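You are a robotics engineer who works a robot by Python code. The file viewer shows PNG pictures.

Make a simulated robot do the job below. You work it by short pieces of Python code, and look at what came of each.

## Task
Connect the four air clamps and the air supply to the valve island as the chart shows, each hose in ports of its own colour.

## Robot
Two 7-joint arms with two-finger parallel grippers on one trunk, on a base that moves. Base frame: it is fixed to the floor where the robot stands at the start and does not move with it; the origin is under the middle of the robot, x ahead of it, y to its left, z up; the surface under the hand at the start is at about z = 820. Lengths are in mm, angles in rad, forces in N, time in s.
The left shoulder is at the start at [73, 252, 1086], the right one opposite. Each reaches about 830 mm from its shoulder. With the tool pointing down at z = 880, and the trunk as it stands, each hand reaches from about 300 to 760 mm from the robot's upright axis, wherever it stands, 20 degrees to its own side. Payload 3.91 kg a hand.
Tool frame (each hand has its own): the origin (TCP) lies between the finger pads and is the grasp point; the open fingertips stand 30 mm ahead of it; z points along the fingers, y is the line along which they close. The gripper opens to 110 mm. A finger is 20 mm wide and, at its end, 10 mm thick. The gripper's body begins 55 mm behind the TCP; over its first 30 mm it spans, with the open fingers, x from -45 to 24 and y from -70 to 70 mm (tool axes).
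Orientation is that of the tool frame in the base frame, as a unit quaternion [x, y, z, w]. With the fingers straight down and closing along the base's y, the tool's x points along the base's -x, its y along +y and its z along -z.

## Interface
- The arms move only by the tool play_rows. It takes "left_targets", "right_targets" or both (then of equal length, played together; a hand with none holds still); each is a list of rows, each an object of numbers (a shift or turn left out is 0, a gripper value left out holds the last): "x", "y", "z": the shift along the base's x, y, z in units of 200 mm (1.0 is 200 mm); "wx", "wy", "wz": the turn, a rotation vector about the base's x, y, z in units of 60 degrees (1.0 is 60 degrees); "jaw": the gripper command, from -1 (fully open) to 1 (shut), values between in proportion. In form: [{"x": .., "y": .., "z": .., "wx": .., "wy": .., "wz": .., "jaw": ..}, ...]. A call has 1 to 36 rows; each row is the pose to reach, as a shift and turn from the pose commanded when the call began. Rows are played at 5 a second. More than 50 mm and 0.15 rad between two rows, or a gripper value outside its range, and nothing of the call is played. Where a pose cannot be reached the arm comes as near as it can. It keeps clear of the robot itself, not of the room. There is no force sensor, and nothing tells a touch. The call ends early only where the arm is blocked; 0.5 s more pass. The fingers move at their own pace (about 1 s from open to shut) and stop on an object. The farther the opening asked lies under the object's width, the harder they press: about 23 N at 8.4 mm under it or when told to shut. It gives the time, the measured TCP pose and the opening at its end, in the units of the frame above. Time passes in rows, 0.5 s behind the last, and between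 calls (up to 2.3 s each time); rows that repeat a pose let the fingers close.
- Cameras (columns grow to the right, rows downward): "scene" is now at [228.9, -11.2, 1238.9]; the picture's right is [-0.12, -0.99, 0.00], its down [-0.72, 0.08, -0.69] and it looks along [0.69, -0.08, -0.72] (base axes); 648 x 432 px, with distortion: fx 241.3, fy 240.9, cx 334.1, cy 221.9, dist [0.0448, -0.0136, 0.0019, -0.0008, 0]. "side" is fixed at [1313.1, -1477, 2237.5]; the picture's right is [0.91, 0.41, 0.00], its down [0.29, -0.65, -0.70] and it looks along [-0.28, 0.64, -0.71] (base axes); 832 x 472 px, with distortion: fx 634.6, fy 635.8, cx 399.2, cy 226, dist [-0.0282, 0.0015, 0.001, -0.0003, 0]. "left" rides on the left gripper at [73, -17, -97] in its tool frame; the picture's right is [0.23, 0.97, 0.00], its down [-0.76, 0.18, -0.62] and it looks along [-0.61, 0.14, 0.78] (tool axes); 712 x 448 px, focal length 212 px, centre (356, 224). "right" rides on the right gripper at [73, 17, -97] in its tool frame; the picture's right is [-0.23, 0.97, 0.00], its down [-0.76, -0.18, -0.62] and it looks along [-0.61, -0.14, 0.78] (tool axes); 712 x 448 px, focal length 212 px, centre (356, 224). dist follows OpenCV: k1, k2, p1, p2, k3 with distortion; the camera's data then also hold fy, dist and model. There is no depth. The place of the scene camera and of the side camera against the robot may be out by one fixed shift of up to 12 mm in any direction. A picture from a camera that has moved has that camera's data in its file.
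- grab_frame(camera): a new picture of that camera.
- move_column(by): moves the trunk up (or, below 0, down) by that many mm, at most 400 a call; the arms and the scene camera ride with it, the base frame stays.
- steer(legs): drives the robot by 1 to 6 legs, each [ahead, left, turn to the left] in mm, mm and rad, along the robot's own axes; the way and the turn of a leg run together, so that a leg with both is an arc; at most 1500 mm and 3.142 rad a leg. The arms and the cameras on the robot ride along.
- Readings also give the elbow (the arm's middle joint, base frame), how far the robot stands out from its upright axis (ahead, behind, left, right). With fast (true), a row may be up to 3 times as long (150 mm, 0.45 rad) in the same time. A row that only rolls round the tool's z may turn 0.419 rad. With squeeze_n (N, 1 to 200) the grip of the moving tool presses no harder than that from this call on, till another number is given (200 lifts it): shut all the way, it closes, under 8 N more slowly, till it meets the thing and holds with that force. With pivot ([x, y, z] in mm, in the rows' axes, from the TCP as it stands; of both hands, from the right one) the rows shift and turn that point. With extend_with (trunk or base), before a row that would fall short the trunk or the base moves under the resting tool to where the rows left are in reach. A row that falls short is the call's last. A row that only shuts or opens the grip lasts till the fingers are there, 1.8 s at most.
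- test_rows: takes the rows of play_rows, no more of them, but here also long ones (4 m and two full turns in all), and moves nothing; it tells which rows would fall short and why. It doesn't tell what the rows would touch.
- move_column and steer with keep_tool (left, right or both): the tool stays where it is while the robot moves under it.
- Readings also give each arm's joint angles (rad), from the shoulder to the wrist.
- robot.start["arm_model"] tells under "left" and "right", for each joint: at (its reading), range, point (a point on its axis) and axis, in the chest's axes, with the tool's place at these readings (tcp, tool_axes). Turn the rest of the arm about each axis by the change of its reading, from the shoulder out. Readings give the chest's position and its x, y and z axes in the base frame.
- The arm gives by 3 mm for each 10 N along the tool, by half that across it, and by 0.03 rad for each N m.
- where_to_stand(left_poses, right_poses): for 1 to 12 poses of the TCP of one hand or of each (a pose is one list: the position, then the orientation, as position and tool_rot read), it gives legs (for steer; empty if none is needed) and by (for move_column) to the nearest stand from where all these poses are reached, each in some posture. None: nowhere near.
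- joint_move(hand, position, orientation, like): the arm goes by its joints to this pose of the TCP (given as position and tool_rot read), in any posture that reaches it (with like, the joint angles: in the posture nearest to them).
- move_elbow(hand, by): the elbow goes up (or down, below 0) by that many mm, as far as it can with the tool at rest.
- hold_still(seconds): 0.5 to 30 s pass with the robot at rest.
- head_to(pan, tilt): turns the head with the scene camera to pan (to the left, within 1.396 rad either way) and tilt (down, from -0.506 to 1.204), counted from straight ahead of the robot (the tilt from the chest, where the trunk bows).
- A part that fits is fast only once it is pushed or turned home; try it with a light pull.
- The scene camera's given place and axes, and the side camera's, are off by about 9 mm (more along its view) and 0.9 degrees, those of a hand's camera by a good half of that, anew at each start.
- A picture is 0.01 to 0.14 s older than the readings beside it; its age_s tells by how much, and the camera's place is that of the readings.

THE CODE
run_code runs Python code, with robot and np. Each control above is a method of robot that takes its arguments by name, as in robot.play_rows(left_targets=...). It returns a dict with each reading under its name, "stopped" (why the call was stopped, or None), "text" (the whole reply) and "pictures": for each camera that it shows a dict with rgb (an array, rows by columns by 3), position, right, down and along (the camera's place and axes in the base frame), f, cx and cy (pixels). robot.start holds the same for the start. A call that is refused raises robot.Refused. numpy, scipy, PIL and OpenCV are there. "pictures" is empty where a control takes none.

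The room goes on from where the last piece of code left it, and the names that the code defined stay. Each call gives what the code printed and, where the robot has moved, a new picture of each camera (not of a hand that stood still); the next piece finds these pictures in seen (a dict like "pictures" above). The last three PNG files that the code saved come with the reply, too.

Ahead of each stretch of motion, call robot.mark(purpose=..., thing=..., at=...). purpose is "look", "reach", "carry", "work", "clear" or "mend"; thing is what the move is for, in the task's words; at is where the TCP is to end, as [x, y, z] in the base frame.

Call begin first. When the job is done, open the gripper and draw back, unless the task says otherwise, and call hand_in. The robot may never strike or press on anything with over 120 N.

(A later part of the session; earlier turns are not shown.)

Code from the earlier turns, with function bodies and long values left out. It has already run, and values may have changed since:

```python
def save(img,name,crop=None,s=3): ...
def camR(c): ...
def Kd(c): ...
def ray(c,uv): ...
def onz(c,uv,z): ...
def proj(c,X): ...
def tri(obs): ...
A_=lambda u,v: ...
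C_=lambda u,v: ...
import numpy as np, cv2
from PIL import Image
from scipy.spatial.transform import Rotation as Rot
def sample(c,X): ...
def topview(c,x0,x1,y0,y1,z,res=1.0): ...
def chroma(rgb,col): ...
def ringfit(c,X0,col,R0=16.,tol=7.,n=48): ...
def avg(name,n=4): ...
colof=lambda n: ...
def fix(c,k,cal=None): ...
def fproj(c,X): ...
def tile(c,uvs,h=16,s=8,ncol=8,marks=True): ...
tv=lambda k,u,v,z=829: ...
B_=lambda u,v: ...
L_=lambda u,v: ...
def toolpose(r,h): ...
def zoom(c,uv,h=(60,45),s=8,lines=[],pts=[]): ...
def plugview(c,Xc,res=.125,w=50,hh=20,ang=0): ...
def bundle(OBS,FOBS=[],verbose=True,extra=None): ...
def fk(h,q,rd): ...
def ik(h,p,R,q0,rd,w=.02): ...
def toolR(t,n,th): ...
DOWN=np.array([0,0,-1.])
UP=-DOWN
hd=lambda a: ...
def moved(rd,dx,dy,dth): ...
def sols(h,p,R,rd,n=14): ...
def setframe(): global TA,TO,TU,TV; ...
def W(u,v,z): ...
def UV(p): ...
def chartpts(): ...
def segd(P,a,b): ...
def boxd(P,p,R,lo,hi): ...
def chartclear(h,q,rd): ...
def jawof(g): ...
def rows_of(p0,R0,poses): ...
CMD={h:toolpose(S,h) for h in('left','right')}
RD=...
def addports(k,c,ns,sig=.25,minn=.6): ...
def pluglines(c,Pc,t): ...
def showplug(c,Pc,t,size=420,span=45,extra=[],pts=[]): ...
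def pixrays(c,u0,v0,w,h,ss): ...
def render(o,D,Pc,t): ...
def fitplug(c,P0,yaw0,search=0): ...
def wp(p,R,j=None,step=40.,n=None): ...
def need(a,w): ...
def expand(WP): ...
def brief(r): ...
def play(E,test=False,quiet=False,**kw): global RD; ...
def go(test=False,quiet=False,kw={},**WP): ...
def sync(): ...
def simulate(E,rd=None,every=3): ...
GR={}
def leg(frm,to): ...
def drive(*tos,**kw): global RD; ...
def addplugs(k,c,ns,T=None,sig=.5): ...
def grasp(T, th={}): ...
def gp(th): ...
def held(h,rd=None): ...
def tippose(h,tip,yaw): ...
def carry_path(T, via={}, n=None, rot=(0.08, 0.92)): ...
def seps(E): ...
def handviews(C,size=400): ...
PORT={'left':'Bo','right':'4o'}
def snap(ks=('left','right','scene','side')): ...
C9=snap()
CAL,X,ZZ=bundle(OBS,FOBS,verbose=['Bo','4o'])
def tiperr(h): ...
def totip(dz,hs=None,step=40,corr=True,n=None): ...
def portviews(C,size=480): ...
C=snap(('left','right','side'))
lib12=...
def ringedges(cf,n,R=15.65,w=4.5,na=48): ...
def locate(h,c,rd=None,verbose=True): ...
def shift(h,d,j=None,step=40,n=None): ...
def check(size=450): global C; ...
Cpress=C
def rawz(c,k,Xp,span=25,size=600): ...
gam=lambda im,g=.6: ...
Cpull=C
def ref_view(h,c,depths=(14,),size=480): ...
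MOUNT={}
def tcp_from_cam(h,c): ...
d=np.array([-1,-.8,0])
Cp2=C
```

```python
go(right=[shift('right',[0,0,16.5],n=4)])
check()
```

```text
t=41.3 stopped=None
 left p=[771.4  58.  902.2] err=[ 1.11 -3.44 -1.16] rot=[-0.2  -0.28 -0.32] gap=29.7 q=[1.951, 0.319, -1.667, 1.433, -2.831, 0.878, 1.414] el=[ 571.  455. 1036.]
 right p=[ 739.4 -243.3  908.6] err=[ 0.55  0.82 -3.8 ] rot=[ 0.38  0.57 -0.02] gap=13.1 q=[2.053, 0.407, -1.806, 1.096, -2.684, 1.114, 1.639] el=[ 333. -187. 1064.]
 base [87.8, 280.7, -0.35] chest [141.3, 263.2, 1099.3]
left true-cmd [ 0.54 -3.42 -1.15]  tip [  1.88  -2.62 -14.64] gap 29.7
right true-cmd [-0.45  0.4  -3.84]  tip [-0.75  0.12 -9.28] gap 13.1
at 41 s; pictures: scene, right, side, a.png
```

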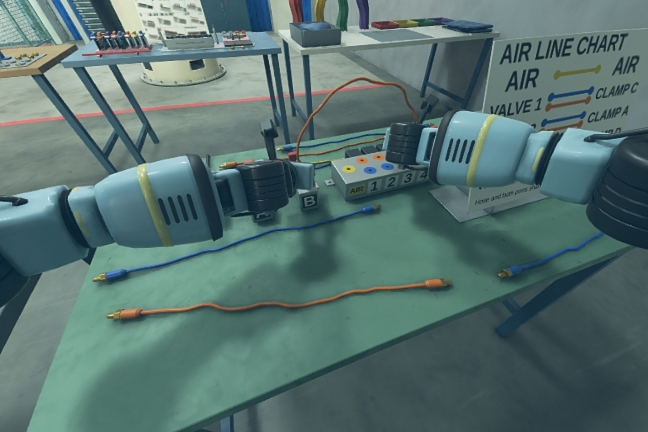

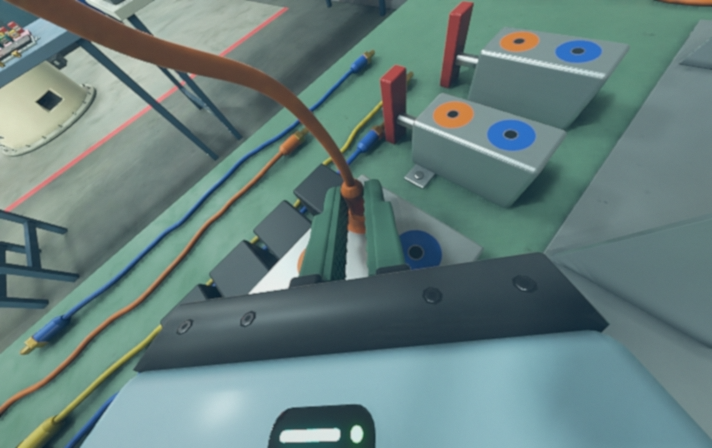

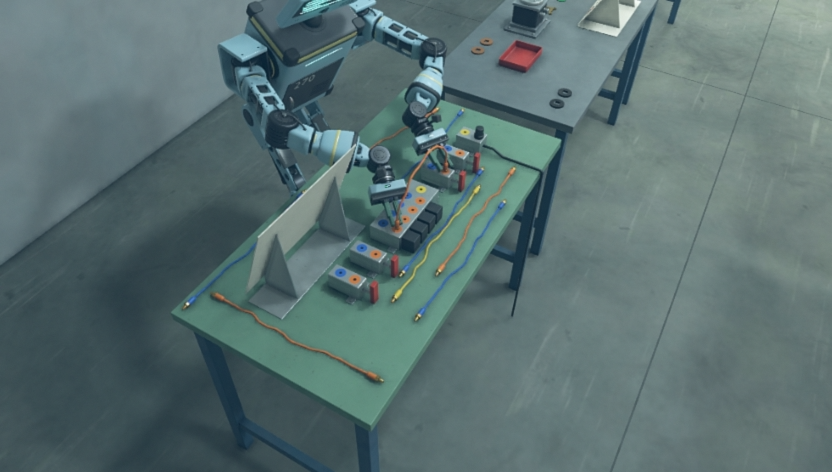

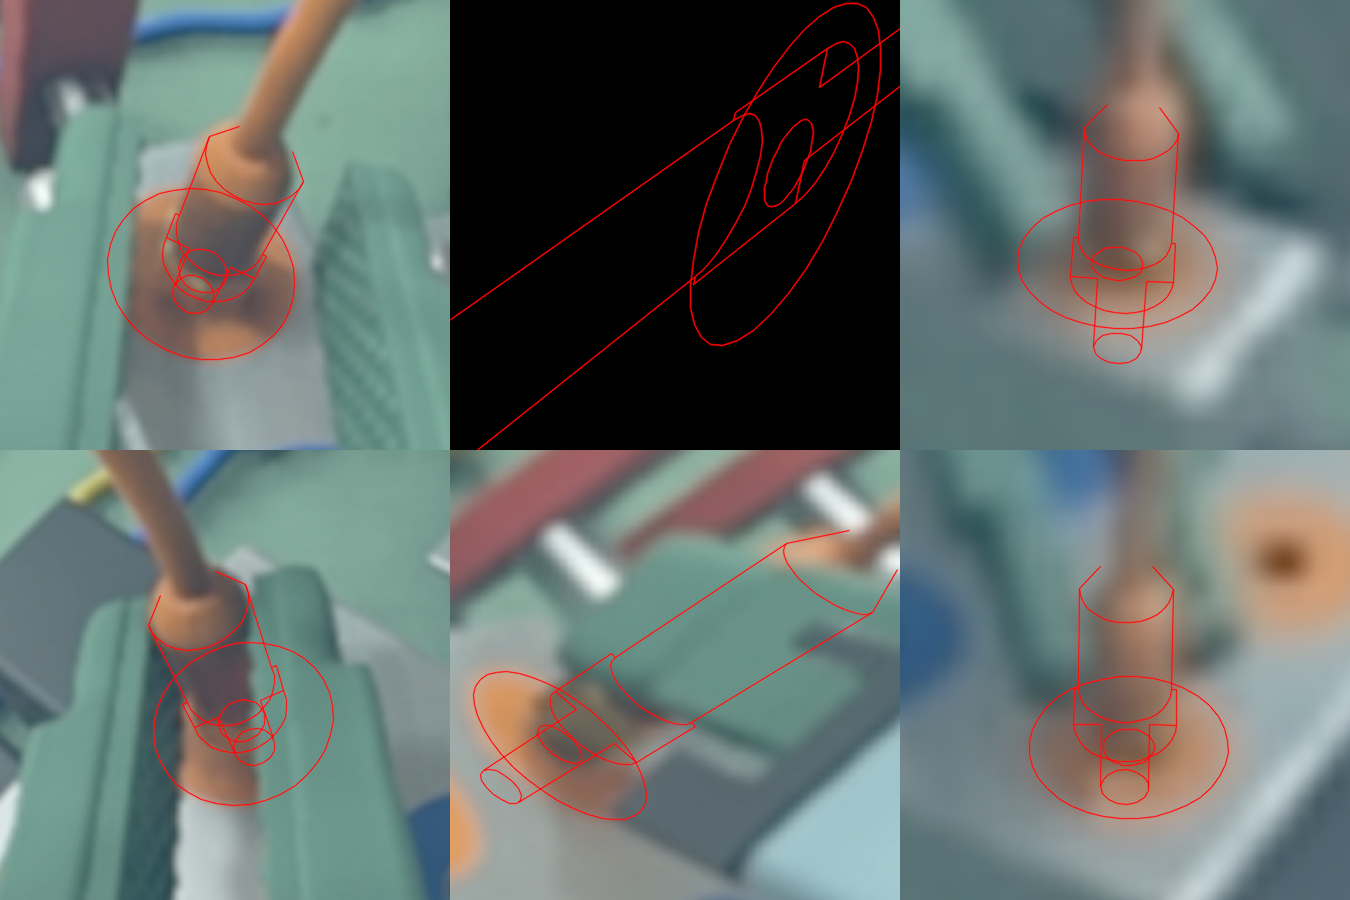

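```python
def pose_about(h,base,dz,pitch=0,roll=0,fwd=0,j=None,n=1):
    # base=(p,R) nominal; turn about the port mouth (carried with the tool at home depth)
    p,R=base; nn=R[:,2].copy(); nn[2]=0; nn/=np.linalg.norm(nn); ax=np.cross(UP,nn)
    Q=Rot.from_rotvec(np.radians(pitch)*ax+np.radians(roll)*nn).as_matrix()
    piv=p+R@(GR[h][0]+26*GR[h][1])
    return wp(piv+Q@(p-piv)+UP*dz+nn*fwd,Q@R,j,40,n)
B0=CMD['right']; print(np.cross(UP,B0[1][:,2]))
go(right=[pose_about('right',B0,-7,.2,0,0,n=2),pose_about('right',B0,-17,1.5,0,1.,n=3),pose_about('right',B0,-18,1.8,.8,1.),pose_about('right',B0,-18,1.8,-.8,1.,n=2),pose_about('right',B0,-18,1.4,0,1.)])
check()
```

```text
[0.68 0.6  0.  ]
t=43.3 stopped=None
 left p=[769.2  58.9 903.3] err=[-1.09 -2.54 -0.06] rot=[-0.2  -0.28 -0.32] gap=29.7 q=[1.951, 0.318, -1.667, 1.431, -2.833, 0.876, 1.414] el=[ 571.  458. 1038.]
 right p=[ 738.8 -242.8  905.7] err=[-1.3   2.72 10.72] rot=[-0.78 -0.44 -0.38] gap=13.1 q=[2.039, 0.391, -1.798, 1.065, -2.688, 1.112, 1.634] el=[ 337. -182. 1062.]
 base [87.8, 280.7, -0.35] chest [139.4, 264.0, 1099.6]
left true-cmd [-1.39 -2.27 -0.13]  tip [  0.06  -1.56 -13.53] gap 29.7
right true-cmd [-1.16  2.25 11.13]  tip [ -0.5    0.33 -11.74] gap 13.1
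at 43 s; pictures: scene, side, a.png
```

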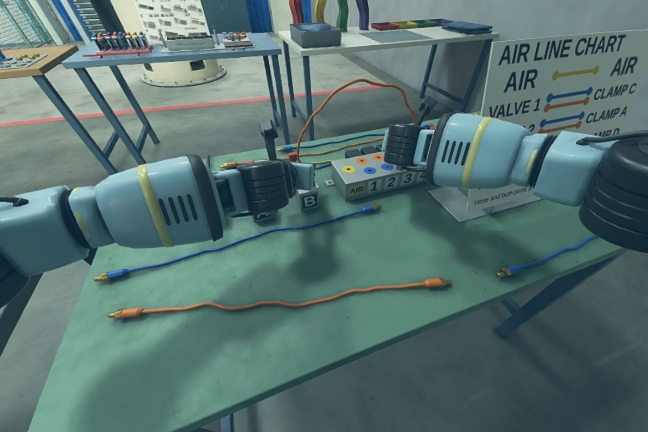

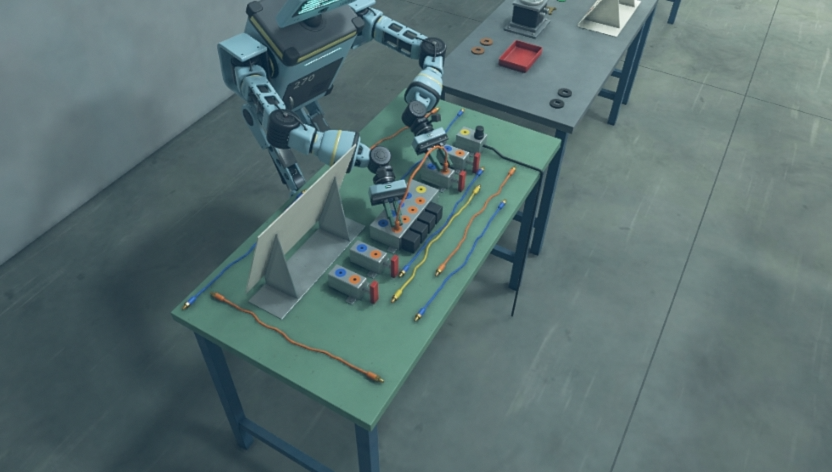

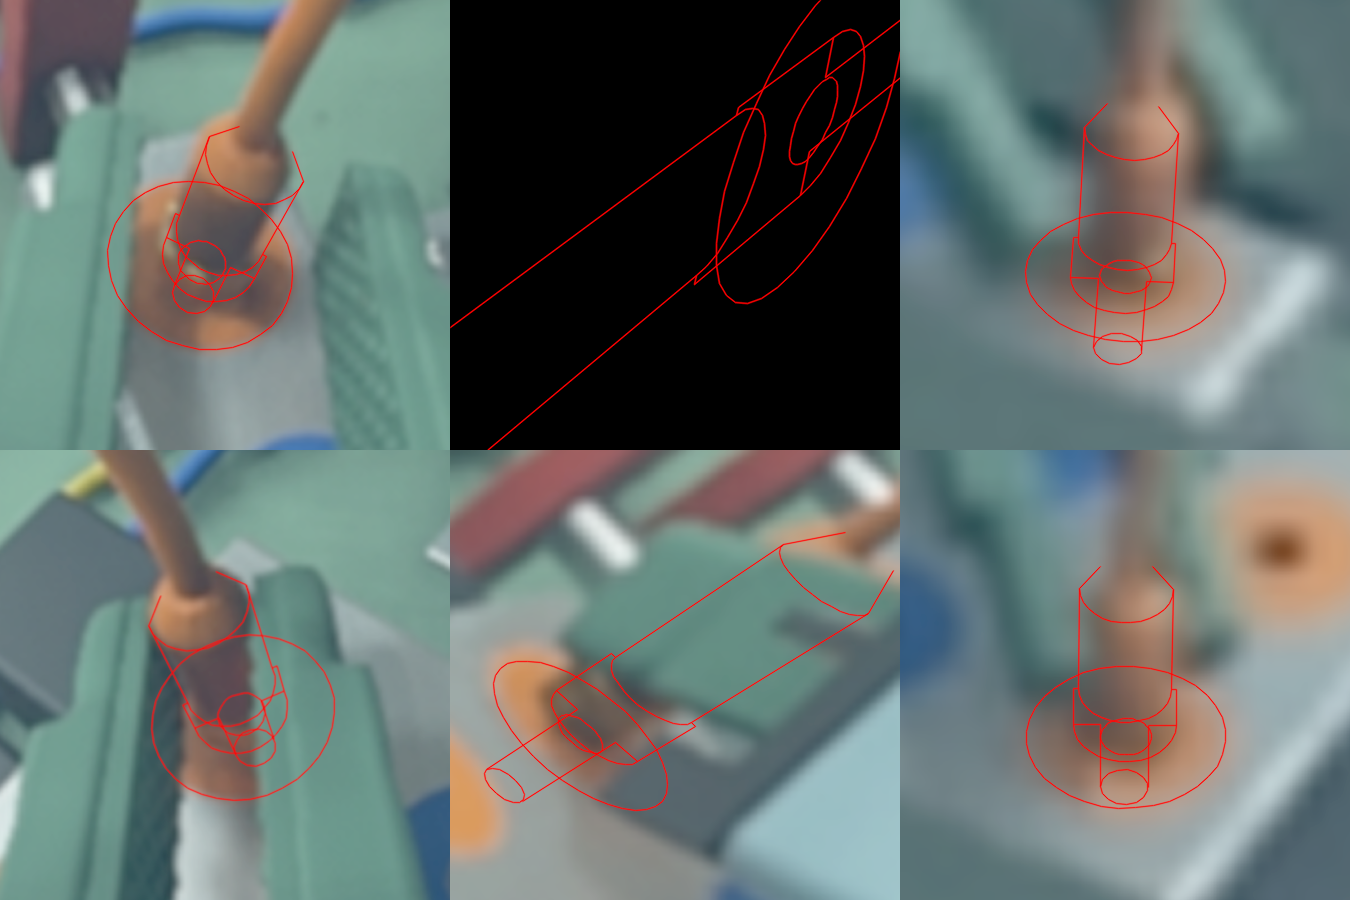

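```python
Cp3=C
go(right=[pose_about('right',B0,-8,0,0,0,n=3),pose_about('right',B0,-1.5,-.6,0,-.3,n=2)])
check()
uv=fproj(fix(C['left'],'left'),X['4o']+UP*12)[0]
Image.fromarray(gam(np.hstack([zoom(c['left'],uv,(24,24),10) for c in(Cp2,Cp3,C)]))).save('b.png')
```

```text
t=44.7 stopped=None
 left p=[771.9  58.5 902.6] err=[ 1.61 -2.94 -0.76] rot=[-0.24 -0.21 -0.2 ] gap=29.7 q=[1.95, 0.319, -1.667, 1.431, -2.833, 0.876, 1.414] el=[ 573.  455. 1035.]
 right p=[ 739.  -244.4  909.2] err=[ 0.6  -0.78 -1.45] rot=[ 0.49  0.21 -0.02] gap=13.1 q=[2.054, 0.403, -1.824, 1.098, -2.695, 1.115, 1.665] el=[ 336. -182. 1067.]
 base [87.8, 280.7, -0.35] chest [141.8, 262.5, 1098.7]
left true-cmd [ 0.75 -3.07 -0.89]  tip [  2.09  -2.3  -14.37] gap 29.7
right true-cmd [-0.74  1.39 -0.37]  tip [-1.12  1.33 -7.31] gap 13.1
at 45 s; pictures: scene, side, a.png, b.png
```

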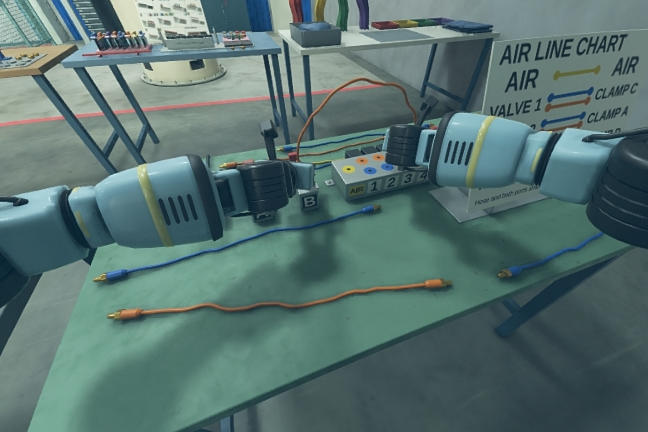

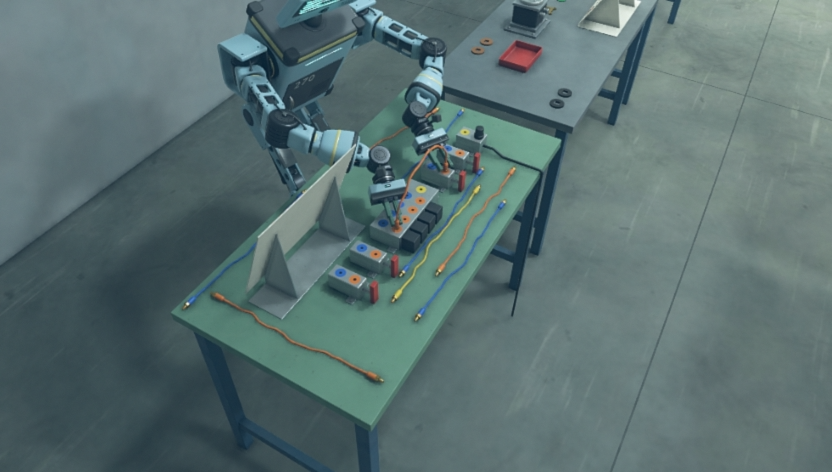

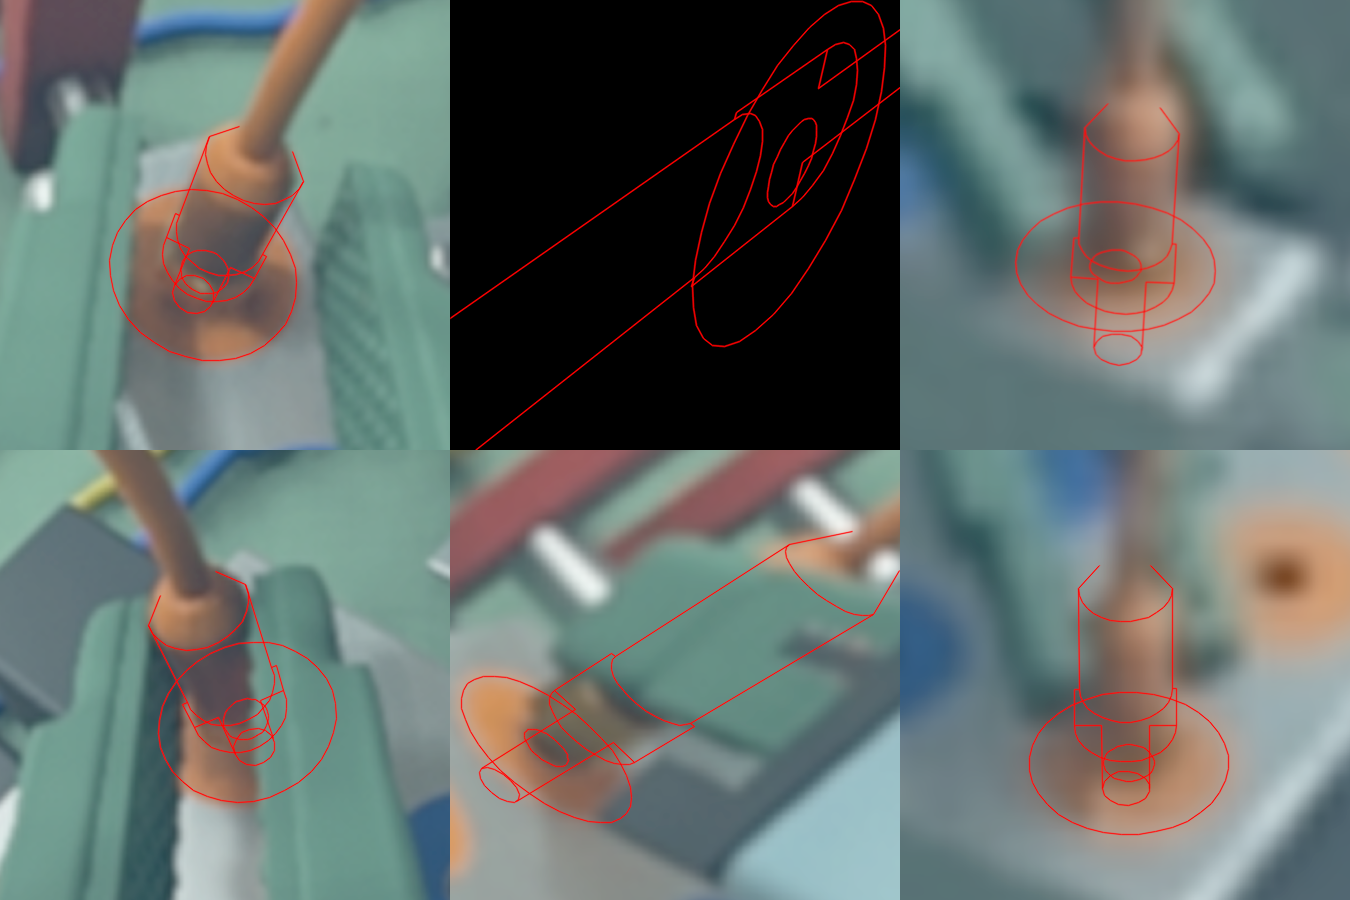

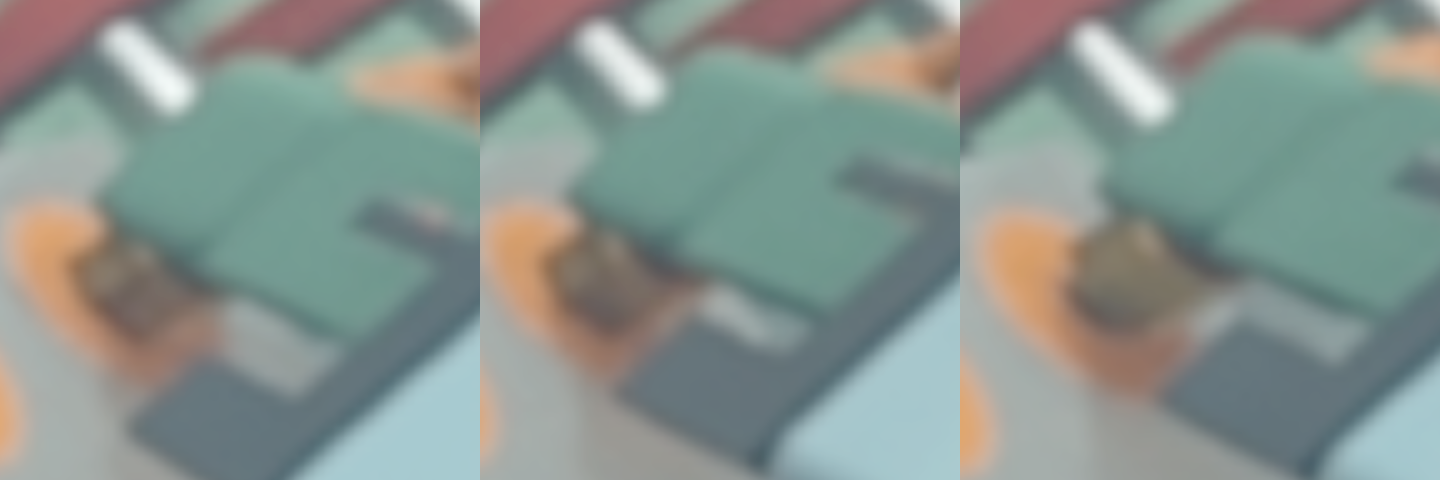

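```python
c=C['right']; cf=fix(c,'right')
for n in['Cb','Co','Db','4b']:
    for r in(11,20): print(n,r,sample(cf,np.array([X[n]+r*hd(a) for a in(0,120,240)])).round().tolist())
c=C['left']; cf=fix(c,'left')
for n in['1b','1o','Vair','Ao']:
    for r in(11,20): print(n,r,sample(cf,np.array([X[n]+r*hd(a) for a in(0,120,240)])).round().tolist())
for k in('left','right'):
    im=C[k]['rgb']; print(k,im[230,325],im[240,390],im[205,375],im[100,150])
```

```text
Cb 11 [[48.0, 115.0, 198.0], [47.0, 114.0, 198.0], [47.0, 114.0, 197.0]]
Cb 20 [[128.0, 150.0, 150.0], [123.0, 146.0, 146.0], [125.0, 147.0, 148.0]]
Co 11 [[211.0, 134.0, 69.0], [210.0, 133.0, 69.0], [210.0, 133.0, 68.0]]
Co 20 [[135.0, 156.0, 155.0], [132.0, 153.0, 153.0], [131.0, 152.0, 152.0]]
Db 11 [[48.0, 114.0, 197.0], [50.0, 112.0, 193.0], [48.0, 113.0, 196.0]]
Db 20 [[128.0, 150.0, 150.0], [124.0, 147.0, 148.0], [124.0, 148.0, 152.0]]
4b 11 [[34.0, 65.0, 84.0], [36.0, 62.0, 93.0], [26.0, 61.0, 99.0]]
4b 20 [[74.0, 122.0, 109.0], [57.0, 74.0, 80.0], [114.0, 134.0, 135.0]]
1b 11 [[45.0, 109.0, 188.0], [43.0, 104.0, 184.0], [44.0, 106.0, 184.0]]
1b 20 [[116.0, 135.0, 134.0], [102.0, 124.0, 127.0], [105.0, 125.0, 127.0]]
1o 11 [[210.0, 131.0, 66.0], [206.0, 128.0, 65.0], [207.0, 129.0, 66.0]]
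1o 20 [[130.0, 148.0, 146.0], [124.0, 138.0, 135.0], [122.0, 138.0, 137.0]]
Vair 11 [[207.0, 197.0, 68.0], [203.0, 194.0, 65.0], [207.0, 198.0, 68.0]]
Vair 20 [[127.0, 146.0, 144.0], [109.0, 128.0, 129.0], [114.0, 134.0, 133.0]]
Ao 11 [[218.0, 157.0, 109.0], [216.0, 154.0, 106.0], [104.0, 120.0, 122.0]]
Ao 20 [[244.0, 245.0, 241.0], [244.0, 245.0, 241.0], [99.0, 116.0, 119.0]]
left [ 85 134 118] [ 66 109  98] [ 97 117 115] [122 168 146]
right [ 80 127 114] [ 74 122 109] [ 68 113 102] [48 72 82]
at 45 s; pictures: none, as the robot has not moved
```

```python
lib12b=lib12.replace("p,R=toolpose(rd or RD,h); cf0","p,R=tcp_from_cam(h,c); cf0").replace("/o.sum()>.045","/o.sum()>.085").replace("abs(b)>30 or o.min()<70","abs(b)>35 or o.min()<55").replace("x[:3]/.8,x[3:]/.003","x[:3]/1.2,x[3:]/.004")
exec(lib12b); open('lib12.py','w').write(lib12b)
for nm,c in[('free22',C9),('press1',Cpress),('pull1',Cpull),('press2',Cp2),('press3',Cp3),('now',C)]:
    print(nm)
    for h in PORT:
        p,R,cf=locate(h,c[h],verbose=(nm=='now')); t=R@GR[h][1]; print('  ',h,'tcp',p,'tip',p+R@(GR[h][0]+33*GR[h][1])-X[PORT[h]],'tilt',np.degrees(t[:2]))
```

```text
free22
   left tcp [766.89  60.07 939.31] tip [-2.26 -0.47 22.33] tilt [-0.14  0.02]
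   right tcp [ 736.67 -242.97  939.43] tip [-2.07  0.5  21.89] tilt [-0.04 -0.1 ]
press1
   left tcp [769.17  60.56 906.75] tip [ 0.71 -0.6  -9.69] tilt [ 0.86 -0.75]
   right tcp [ 737.58 -241.91  909.35] tip [-0.58  0.86 -7.66] tilt [ 0.82 -1.  ]
pull1
   left tcp [769.85  60.15 907.07] tip [ 0.56 -0.49 -9.93] tilt [-0.29 -0.06]
   right tcp [ 738.68 -243.    907.76] tip [ -0.6    0.86 -10.14] tilt [-0.76  0.42]
press2
   left tcp [769.38  59.35 902.74] tip [  0.46  -1.37 -14.07] tilt [ 0.18 -0.2 ]
   right tcp [ 737.4  -241.26  906.61] tip [ -0.76   1.78 -10.53] tilt [ 0.75 -0.68]
press3
   left tcp [768.93  59.23 903.11] tip [  0.08  -1.53 -13.65] tilt [ 0.29 -0.26]
   right tcp [ 738.78 -242.36  907.  ] tip [ -0.61   1.32 -10.87] tilt [-0.67  0.38]
now
left rings {'Ao': 37, 'Bb': 13, 'Bo': 14, 'Vair': 48, '1b': 48, '1o': 48, '2b': 48, '2o': 48, '3b': 48, '3o': 48, '4b': 22, '4o': 34} d [-0.3  -0.39 -0.05] +- [0.14 0.15 0.17] deg [0.03 0.03 0.05] res 0.1
   left tcp [771.03  58.35 902.44] tip [  2.07  -2.32 -14.4 ] tilt [ 0.13 -0.14]
right rings {'4b': 24, 'Cb': 48, 'Co': 48, 'Db': 47, 'Do': 48} d [ 0.27 -0.39 -0.98] +- [0.24 0.3  0.56] deg [-0.01 -0.07 -0.03] res 0.15
   right tcp [ 738.16 -242.58  909.6 ] tip [-0.55  0.91 -7.94] tilt [0.11 0.03]
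at 45 s; pictures: none, as the robot has not moved
```

```python
Bh=(np.array([738.6,-242.9,907.2]),B0[1])   # hand pose with the plug home
go(right=[pose_about('right',Bh,18,n=2),pose_about('right',Bh,34,n=1),pose_about('right',Bh,34,n=1),pose_about('right',Bh,16,n=2),pose_about('right',Bh,4,.1,n=3),pose_about('right',Bh,-8.5,1.1,0,.7,n=3),pose_about('right',Bh,-8.5,1.1,0,.7,n=2)])
check(); Cp4=C
```

```text
t=47.6 stopped=None
 left p=[770.3  60.6 903.4] err=[ 0.01 -0.84  0.04] rot=[-0.24 -0.21 -0.2 ] gap=29.7 q=[1.948, 0.318, -1.667, 1.431, -2.833, 0.876, 1.414] el=[ 573.  455. 1035.]
 right p=[ 738.9 -243.7  905.1] err=[-0.62  0.24  5.94] rot=[-0.73 -0.66  0.05] gap=13.1 q=[2.037, 0.396, -1.805, 1.079, -2.704, 1.11, 1.651] el=[ 338. -182. 1064.]
 base [87.8, 280.6, -0.35] chest [140.9, 263.3, 1099.6]
left true-cmd [-0.75 -2.43 -0.6 ]  tip [  0.65  -1.68 -14.04] gap 29.7
right true-cmd [-1.28  1.72  7.58]  tip [ -0.63   1.32 -10.89] gap 13.1
at 48 s; pictures: scene, right, side, a.png
```

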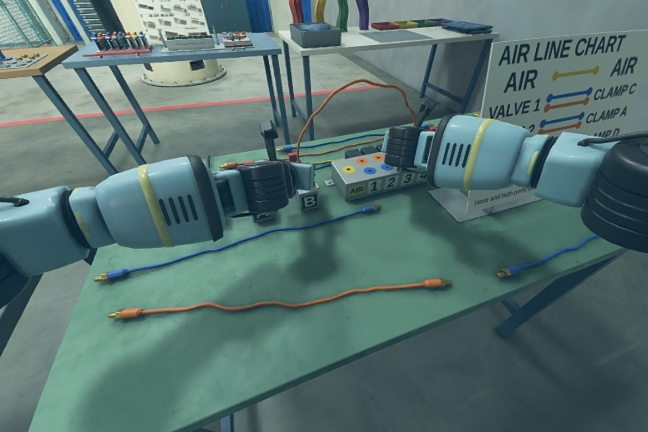

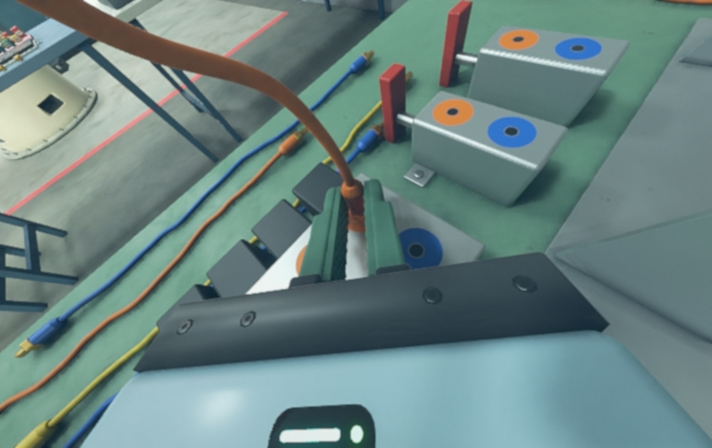

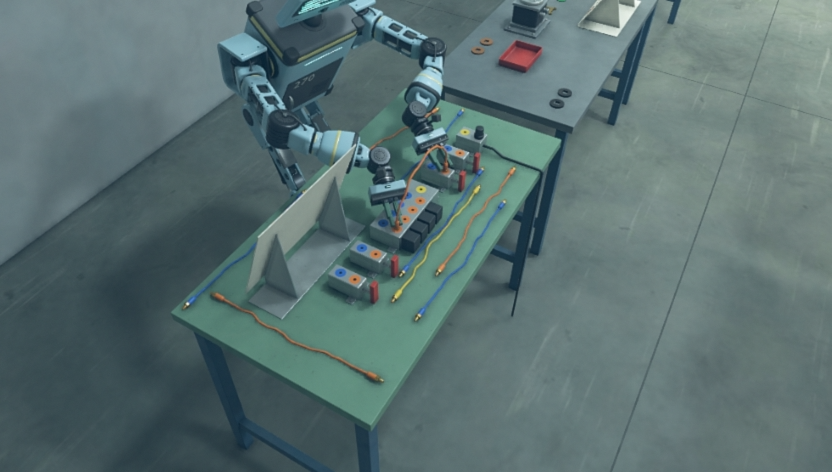

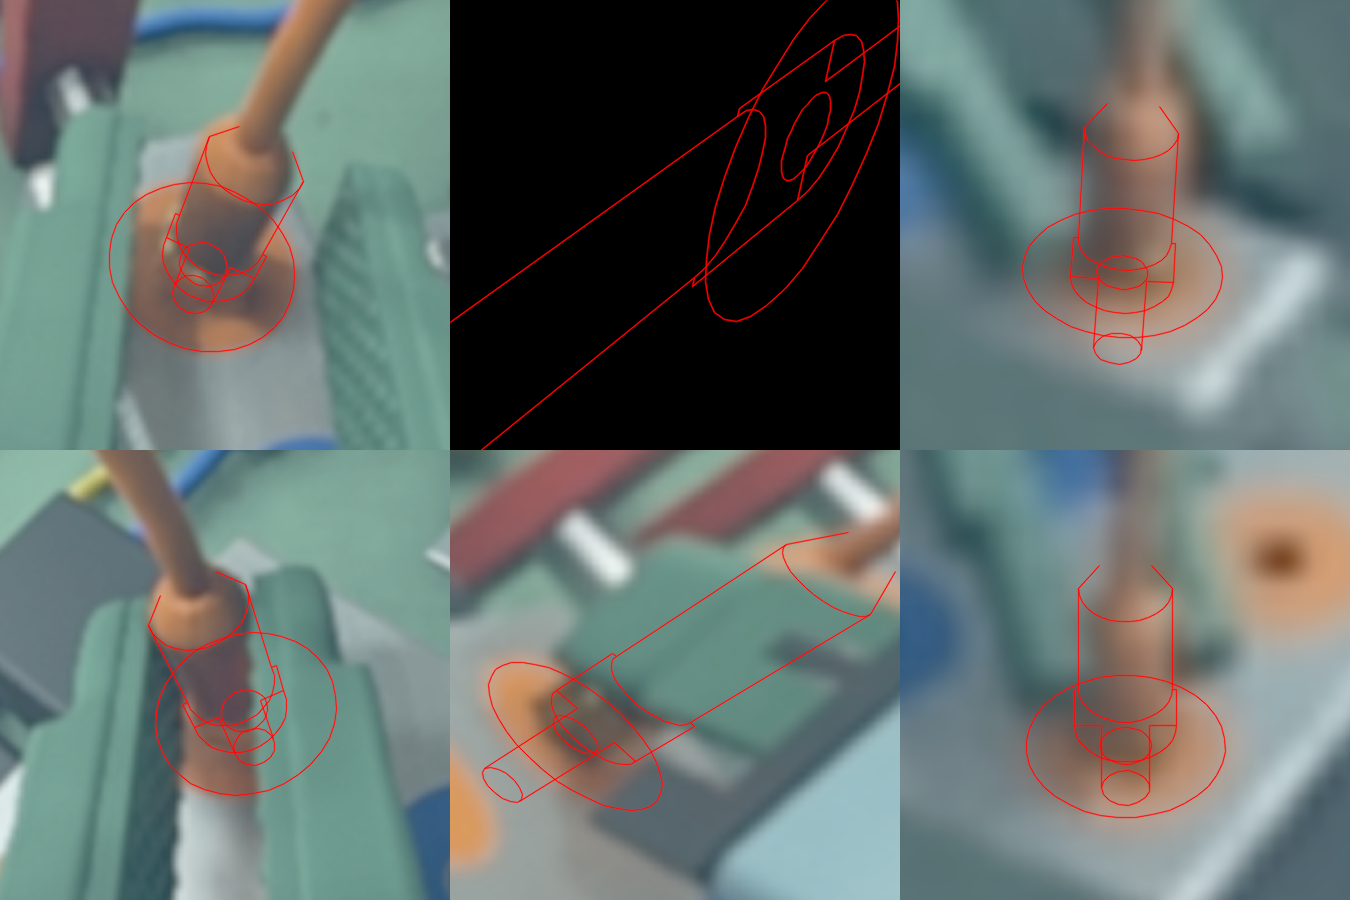

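```python
go(right=[pose_about('right',Bh,0,0,n=2),pose_about('right',Bh,4.2,-.3,n=2)])
check()
uv=fproj(fix(C['left'],'left'),X['4o']+UP*12)[0]
Image.fromarray(gam(np.hstack([zoom(c['left'],uv,(24,24),10) for c in(Cp4,C)]))).save('b.png')
```

```text
t=48.7 stopped=None
 left p=[771.2  58.8 900.7] err=[ 0.91 -2.64 -2.66] rot=[-0.15 -0.24 -0.14] gap=29.7 q=[1.95, 0.319, -1.667, 1.431, -2.833, 0.876, 1.414] el=[ 573.  455. 1035.]
 right p=[ 739.3 -243.7  905.4] err=[ 0.82 -0.94 -5.87] rot=[ 0.37  0.87 -0.04] gap=13.1 q=[2.042, 0.4, -1.803, 1.087, -2.695, 1.117, 1.639] el=[ 335. -185. 1062.]
 base [87.8, 280.7, -0.35] chest [141.7, 262.6, 1100.0]
left true-cmd [ 0.61 -3.51 -1.27]  tip [  1.95  -2.72 -14.75] gap 29.7
right true-cmd [ 0.08  0.5  -4.28]  tip [ -0.74   1.32 -10.8 ] gap 13.1
at 49 s; pictures: scene, side, a.png, b.png
```

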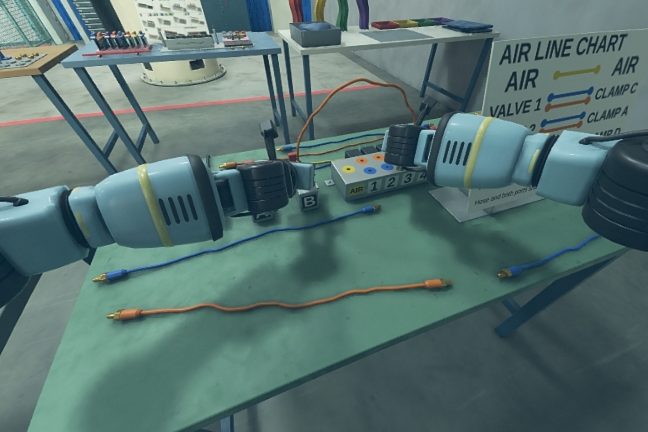

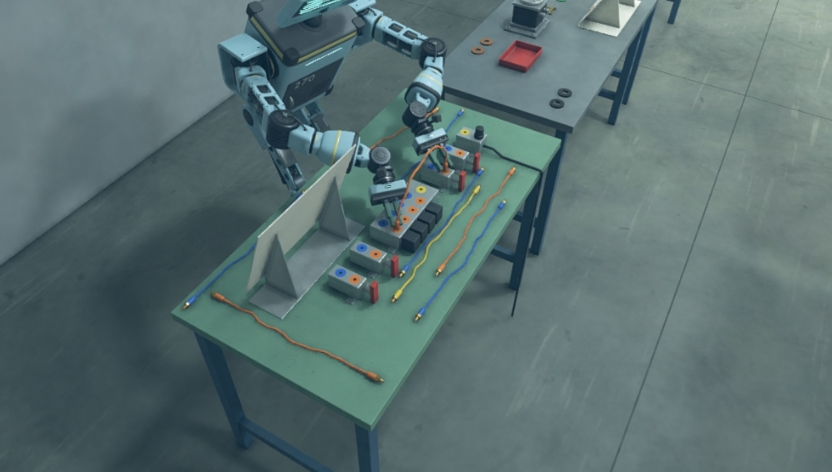

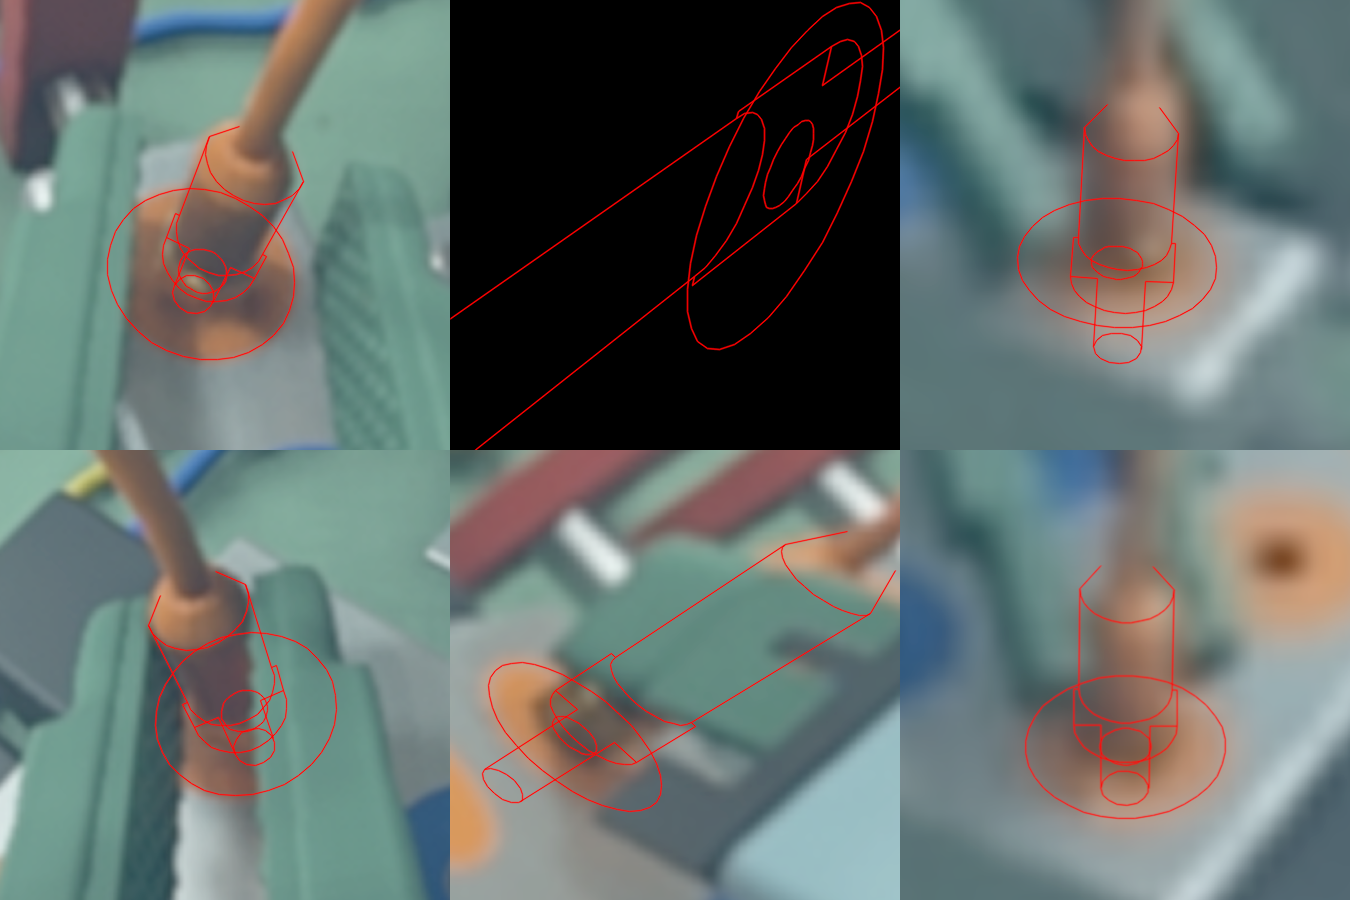

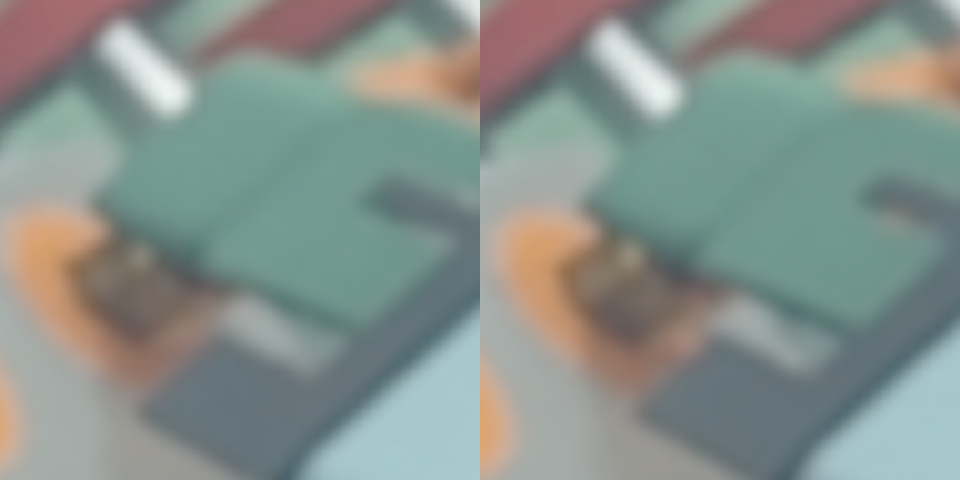

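```python
lib13=r'''
def pregrasp(Pc,yw,th=65,up=75): 
    R=toolR(hd(yw),DOWN,th); return np.array([Pc[0],Pc[1],828+up])-R@gp(th),R,jawof(36)
def join(*Es):
    return {h:sum([E[h] for E in Es],[]) for h in Es[0]}
def chain(*fs):
    keep=dict(CMD); Es=[]
    for f in fs:
        E=f(); Es.append(E)
        for h in E: CMD[h]=E[h][-1][:2]
    CMD.update(keep); return join(*Es)
def backoff(hs,d=55): return expand({h:[wp(CMD[h][0]-CMD[h][1][:,2]*d*.3,CMD[h][1],None,20),wp(CMD[h][0]-CMD[h][1][:,2]*d,CMD[h][1],None,40)] for h in hs})
'''
open('lib13.py','w').write(lib13); exec(lib13)
robot.mark(purpose='clear',thing='orange hose (valve 4 to clamp B)',at=(Bh[0]-Bh[1][:,2]*55).round(1).tolist())
go(right=[pose_about('right',Bh,0,0,n=1),pose_about('right',Bh,0,0,j=jawof(30),n=1)],quiet=True)
GR={'left':None,'right':None}
T={'left':pregrasp(X['O1L'],68.5),'right':pregrasp(X['O1R'],-109.5)}
E1=backoff(['left','right'])
E=chain(lambda:E1,lambda:carry_path(T,dict(left=[W(-60,290,975),W(-130,410,965)],right=[W(-65,-35,975),W(-190,10,965)])))
simulate(E,every=2)
if play(E,test=True):
    play({h:E[h][:2] for h in E},quiet=True); Cb1=snap(('left','right'))
    robot.mark(purpose='reach',thing='orange hose (valve 2 to clamp A)',at=(T['right'][0]-UP*75).round(1).tolist())
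    play({h:E[h][2:] for h in E})
    Image.fromarray(gam(np.hstack([showplug(locate(h,Cb1[h],verbose=False)[2],X[PORT[h]]+UP*19,DOWN,600,35) for h in PORT]),.7)).save('a.png')
```

```text
left ik err 0.0 end q [ 2.42  0.83 -1.91  2.11 -1.59  1.78 -0.37] elbow [ 544.  627. 1156.] chart {'up': 642, 'fore': 399, 'wrist': 330, 'body': 298, 'cam': 355}
right ik err 0.0 end q [ 2.4   0.59 -1.88  2.04 -1.49  1.77 -0.18] elbow [ 283. -226. 1166.] chart {'up': 192, 'fore': 37, 'wrist': 76, 'body': 52, 'cam': 69}
23 rows: every row is in reach
t=56.1 stopped=None
 left p=[599.2 400.1 925.1] err=[-1.86  0.77 -2.57] rot=[-0.15 -0.01  0.2 ] gap=35.8 q=[2.473, 0.819, -1.976, 2.112, -1.576, 1.74, -0.363] el=[ 541.  626. 1168.]
 right p=[431.7 -55.1 928.5] err=[1.   0.69 0.83] rot=[ 0.27 -0.18  0.09] gap=36.0 q=[2.417, 0.579, -1.89, 2.04, -1.477, 1.752, -0.18] el=[ 281. -224. 1171.]
 base [87.8, 280.7, -0.35] chest [141.3, 262.6, 1097.4]
at 56 s; pictures: scene, right, left, side, a.png
```

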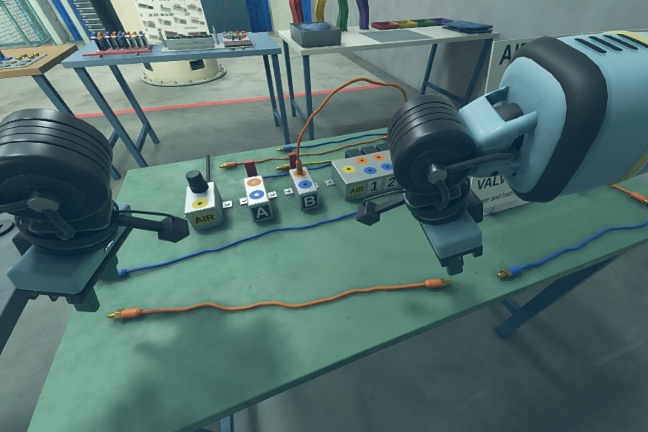

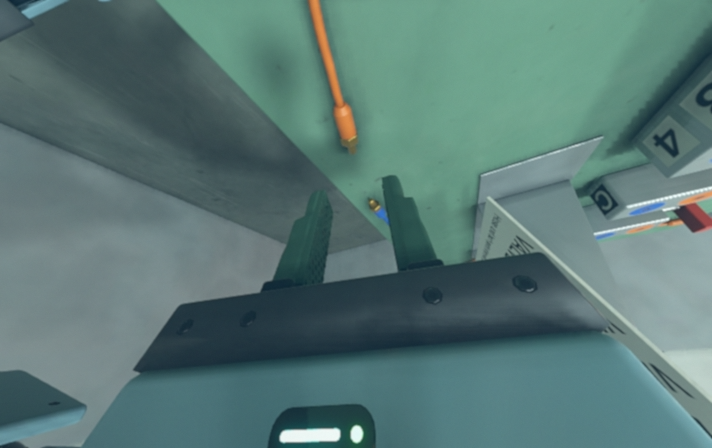

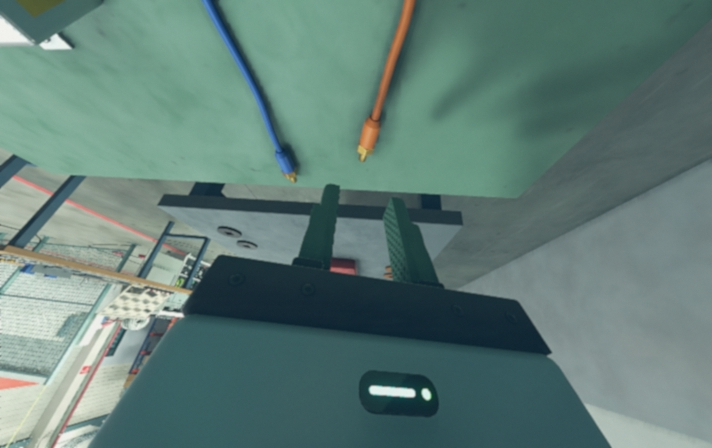

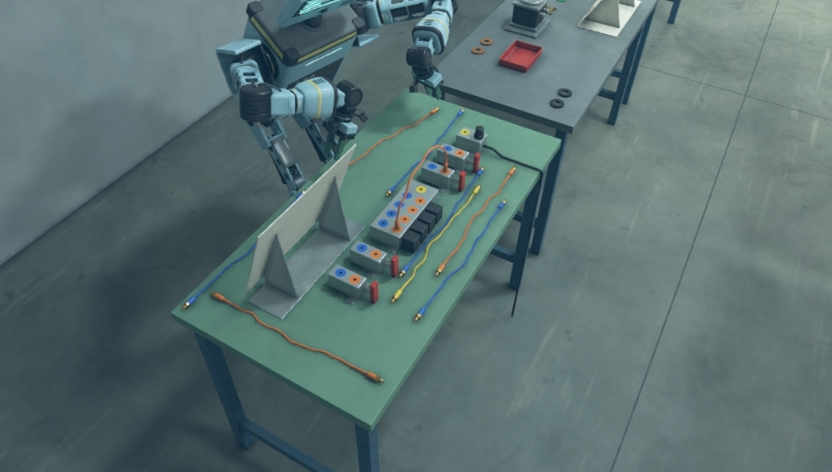

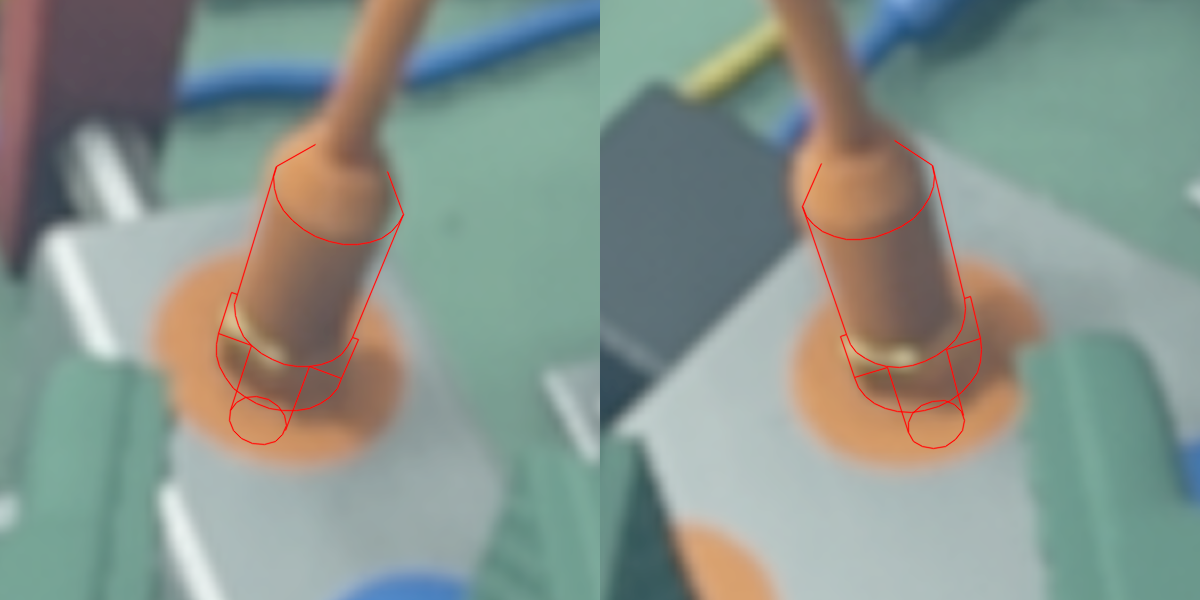

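```python
lib14=r'''
def truecam(h,c):
    pc,Rc=tcp_from_cam(h,c); pr,Rr_=toolpose(RD,h); e=.4*(pc-CMD[h][0])+.4*(pr-CMD[h][0]); p=CMD[h][0]+e
    R=Rot.from_rotvec(Rot.from_matrix(Rr_@Rc.T).as_rotvec()/2).as_matrix()@Rc
    d=dict(c); d['position']=p+R@MOUNT[h][0]; d['right'],d['down'],d['along']=(R@MOUNT[h][1]).T
    return fix(d,h),p,R,e
PL={}
def measure(T,search=0):
    ims=[]
    for h,(P0,y0) in T.items():
        c=avg(h); cf,p,R,e=truecam(h,c); P0=np.array([P0[0],P0[1],828.]); Pc,yw=fitplug(cf,P0,y0,search)
        print(h,'plug',Pc,'off',(Pc-P0)[:2],'yaw',round(yw,1),'true-cmd',e); PL[h]=dict(P=Pc,yaw=yw,e=e,cam=cf); ims.append(showplug(cf,Pc,hd(yw),400))
    return np.hstack(ims)
BIAS={'left':1.5,'right':0.}
def descend(hs,th={}):
    WP={}
    for h in hs:
        Pc,yw,e=PL[h]['P'],PL[h]['yaw'],PL[h]['e']; a=th.get(h,65); R=toolR(hd(yw),DOWN,a)
        pg=np.array([Pc[0],Pc[1],827.6])-hd(yw)*BIAS[h]-R@gp(a)-e*[1,1,.7]
        WP[h]=[wp(pg+UP*24,R,None,27),wp(pg+UP*5,R,None,19.1),wp(pg,R)]
    go(**WP); ims=[]
    for h in hs:
        c=avg(h); cf,p,R,e=truecam(h,c); Pc,yw=PL[h]['P'],PL[h]['yaw']; t=hd(yw)
        P2,y2=fitplug(cf,Pc,yw)
        # the close view fixes the line of sight; the earlier view fixes the place along the plug
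        o=cf['position']; v=P2-o; v/=np.linalg.norm(v); Q=o+v*((Pc-o)@t)/(v@t)
        g0=(Pc-p)@R; g1=(Q-p)@R; tt=t@R; print(h,'in hand by pose',g0,'by sight',g1,'t',tt,'corner z',round(float((p+R@[10,0,30])[2]),1),'yaw2',round(y2,1))
        g=(g0+g1)/2; g[1]=0; tt[1]=0; GR[h]=(g,tt/np.linalg.norm(tt)); PL[h]['g1']=g1; PL[h]['g0']=g0
        ims.append(showplug(cf,P2,hd(y2),400))
    return np.hstack(ims)
'''
open('lib14.py','w').write(lib14); exec(lib14)
a=measure({'left':(X['O1L'],68.5),'right':(X['O1R'],-109.5)})
b=descend(['left','right'])
Image.fromarray(np.vstack([a,b])).save('a.png')
```

```text
left plug [604.13 408.91 828.  ] off [-0.32  0.95] yaw 69.5 true-cmd [-1.44 -0.01 -1.19]
right plug [426.18 -64.82 828.  ] off [-1.42 -0.28] yaw -110.4 true-cmd [0.78 1.13 0.91]
t=57.2 stopped=None
 left p=[602.4 399.2 853.1] err=[0.6  0.38 0.  ] rot=[0.06 0.01 0.11] gap=35.8 q=[2.346, 0.785, -2.063, 2.079, -1.709, 1.625, -0.304] el=[ 551.  612. 1137.]
 right p=[428.9 -56.8 851.8] err=[0.27 0.45 0.17] rot=[-0.14  0.1  -0.01] gap=36.0 q=[2.292, 0.553, -1.988, 2.026, -1.62, 1.651, -0.119] el=[ 296. -226. 1129.]
 base [87.8, 280.7, -0.35] chest [140.5, 262.9, 1096.4]
left in hand by pose [ 1.83  1.25 27.16] by sight [ 1.95  1.86 27.41] t [-0.91 -0.    0.42] corner z 822.0 yaw2 69.5
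right in hand by pose [ 2.44  0.25 24.77] by sight [ 2.8   0.86 25.55] t [-0.9  -0.    0.43] corner z 820.0 yaw2 -110.7
at 57 s; pictures: scene, right, left, side, a.png
```

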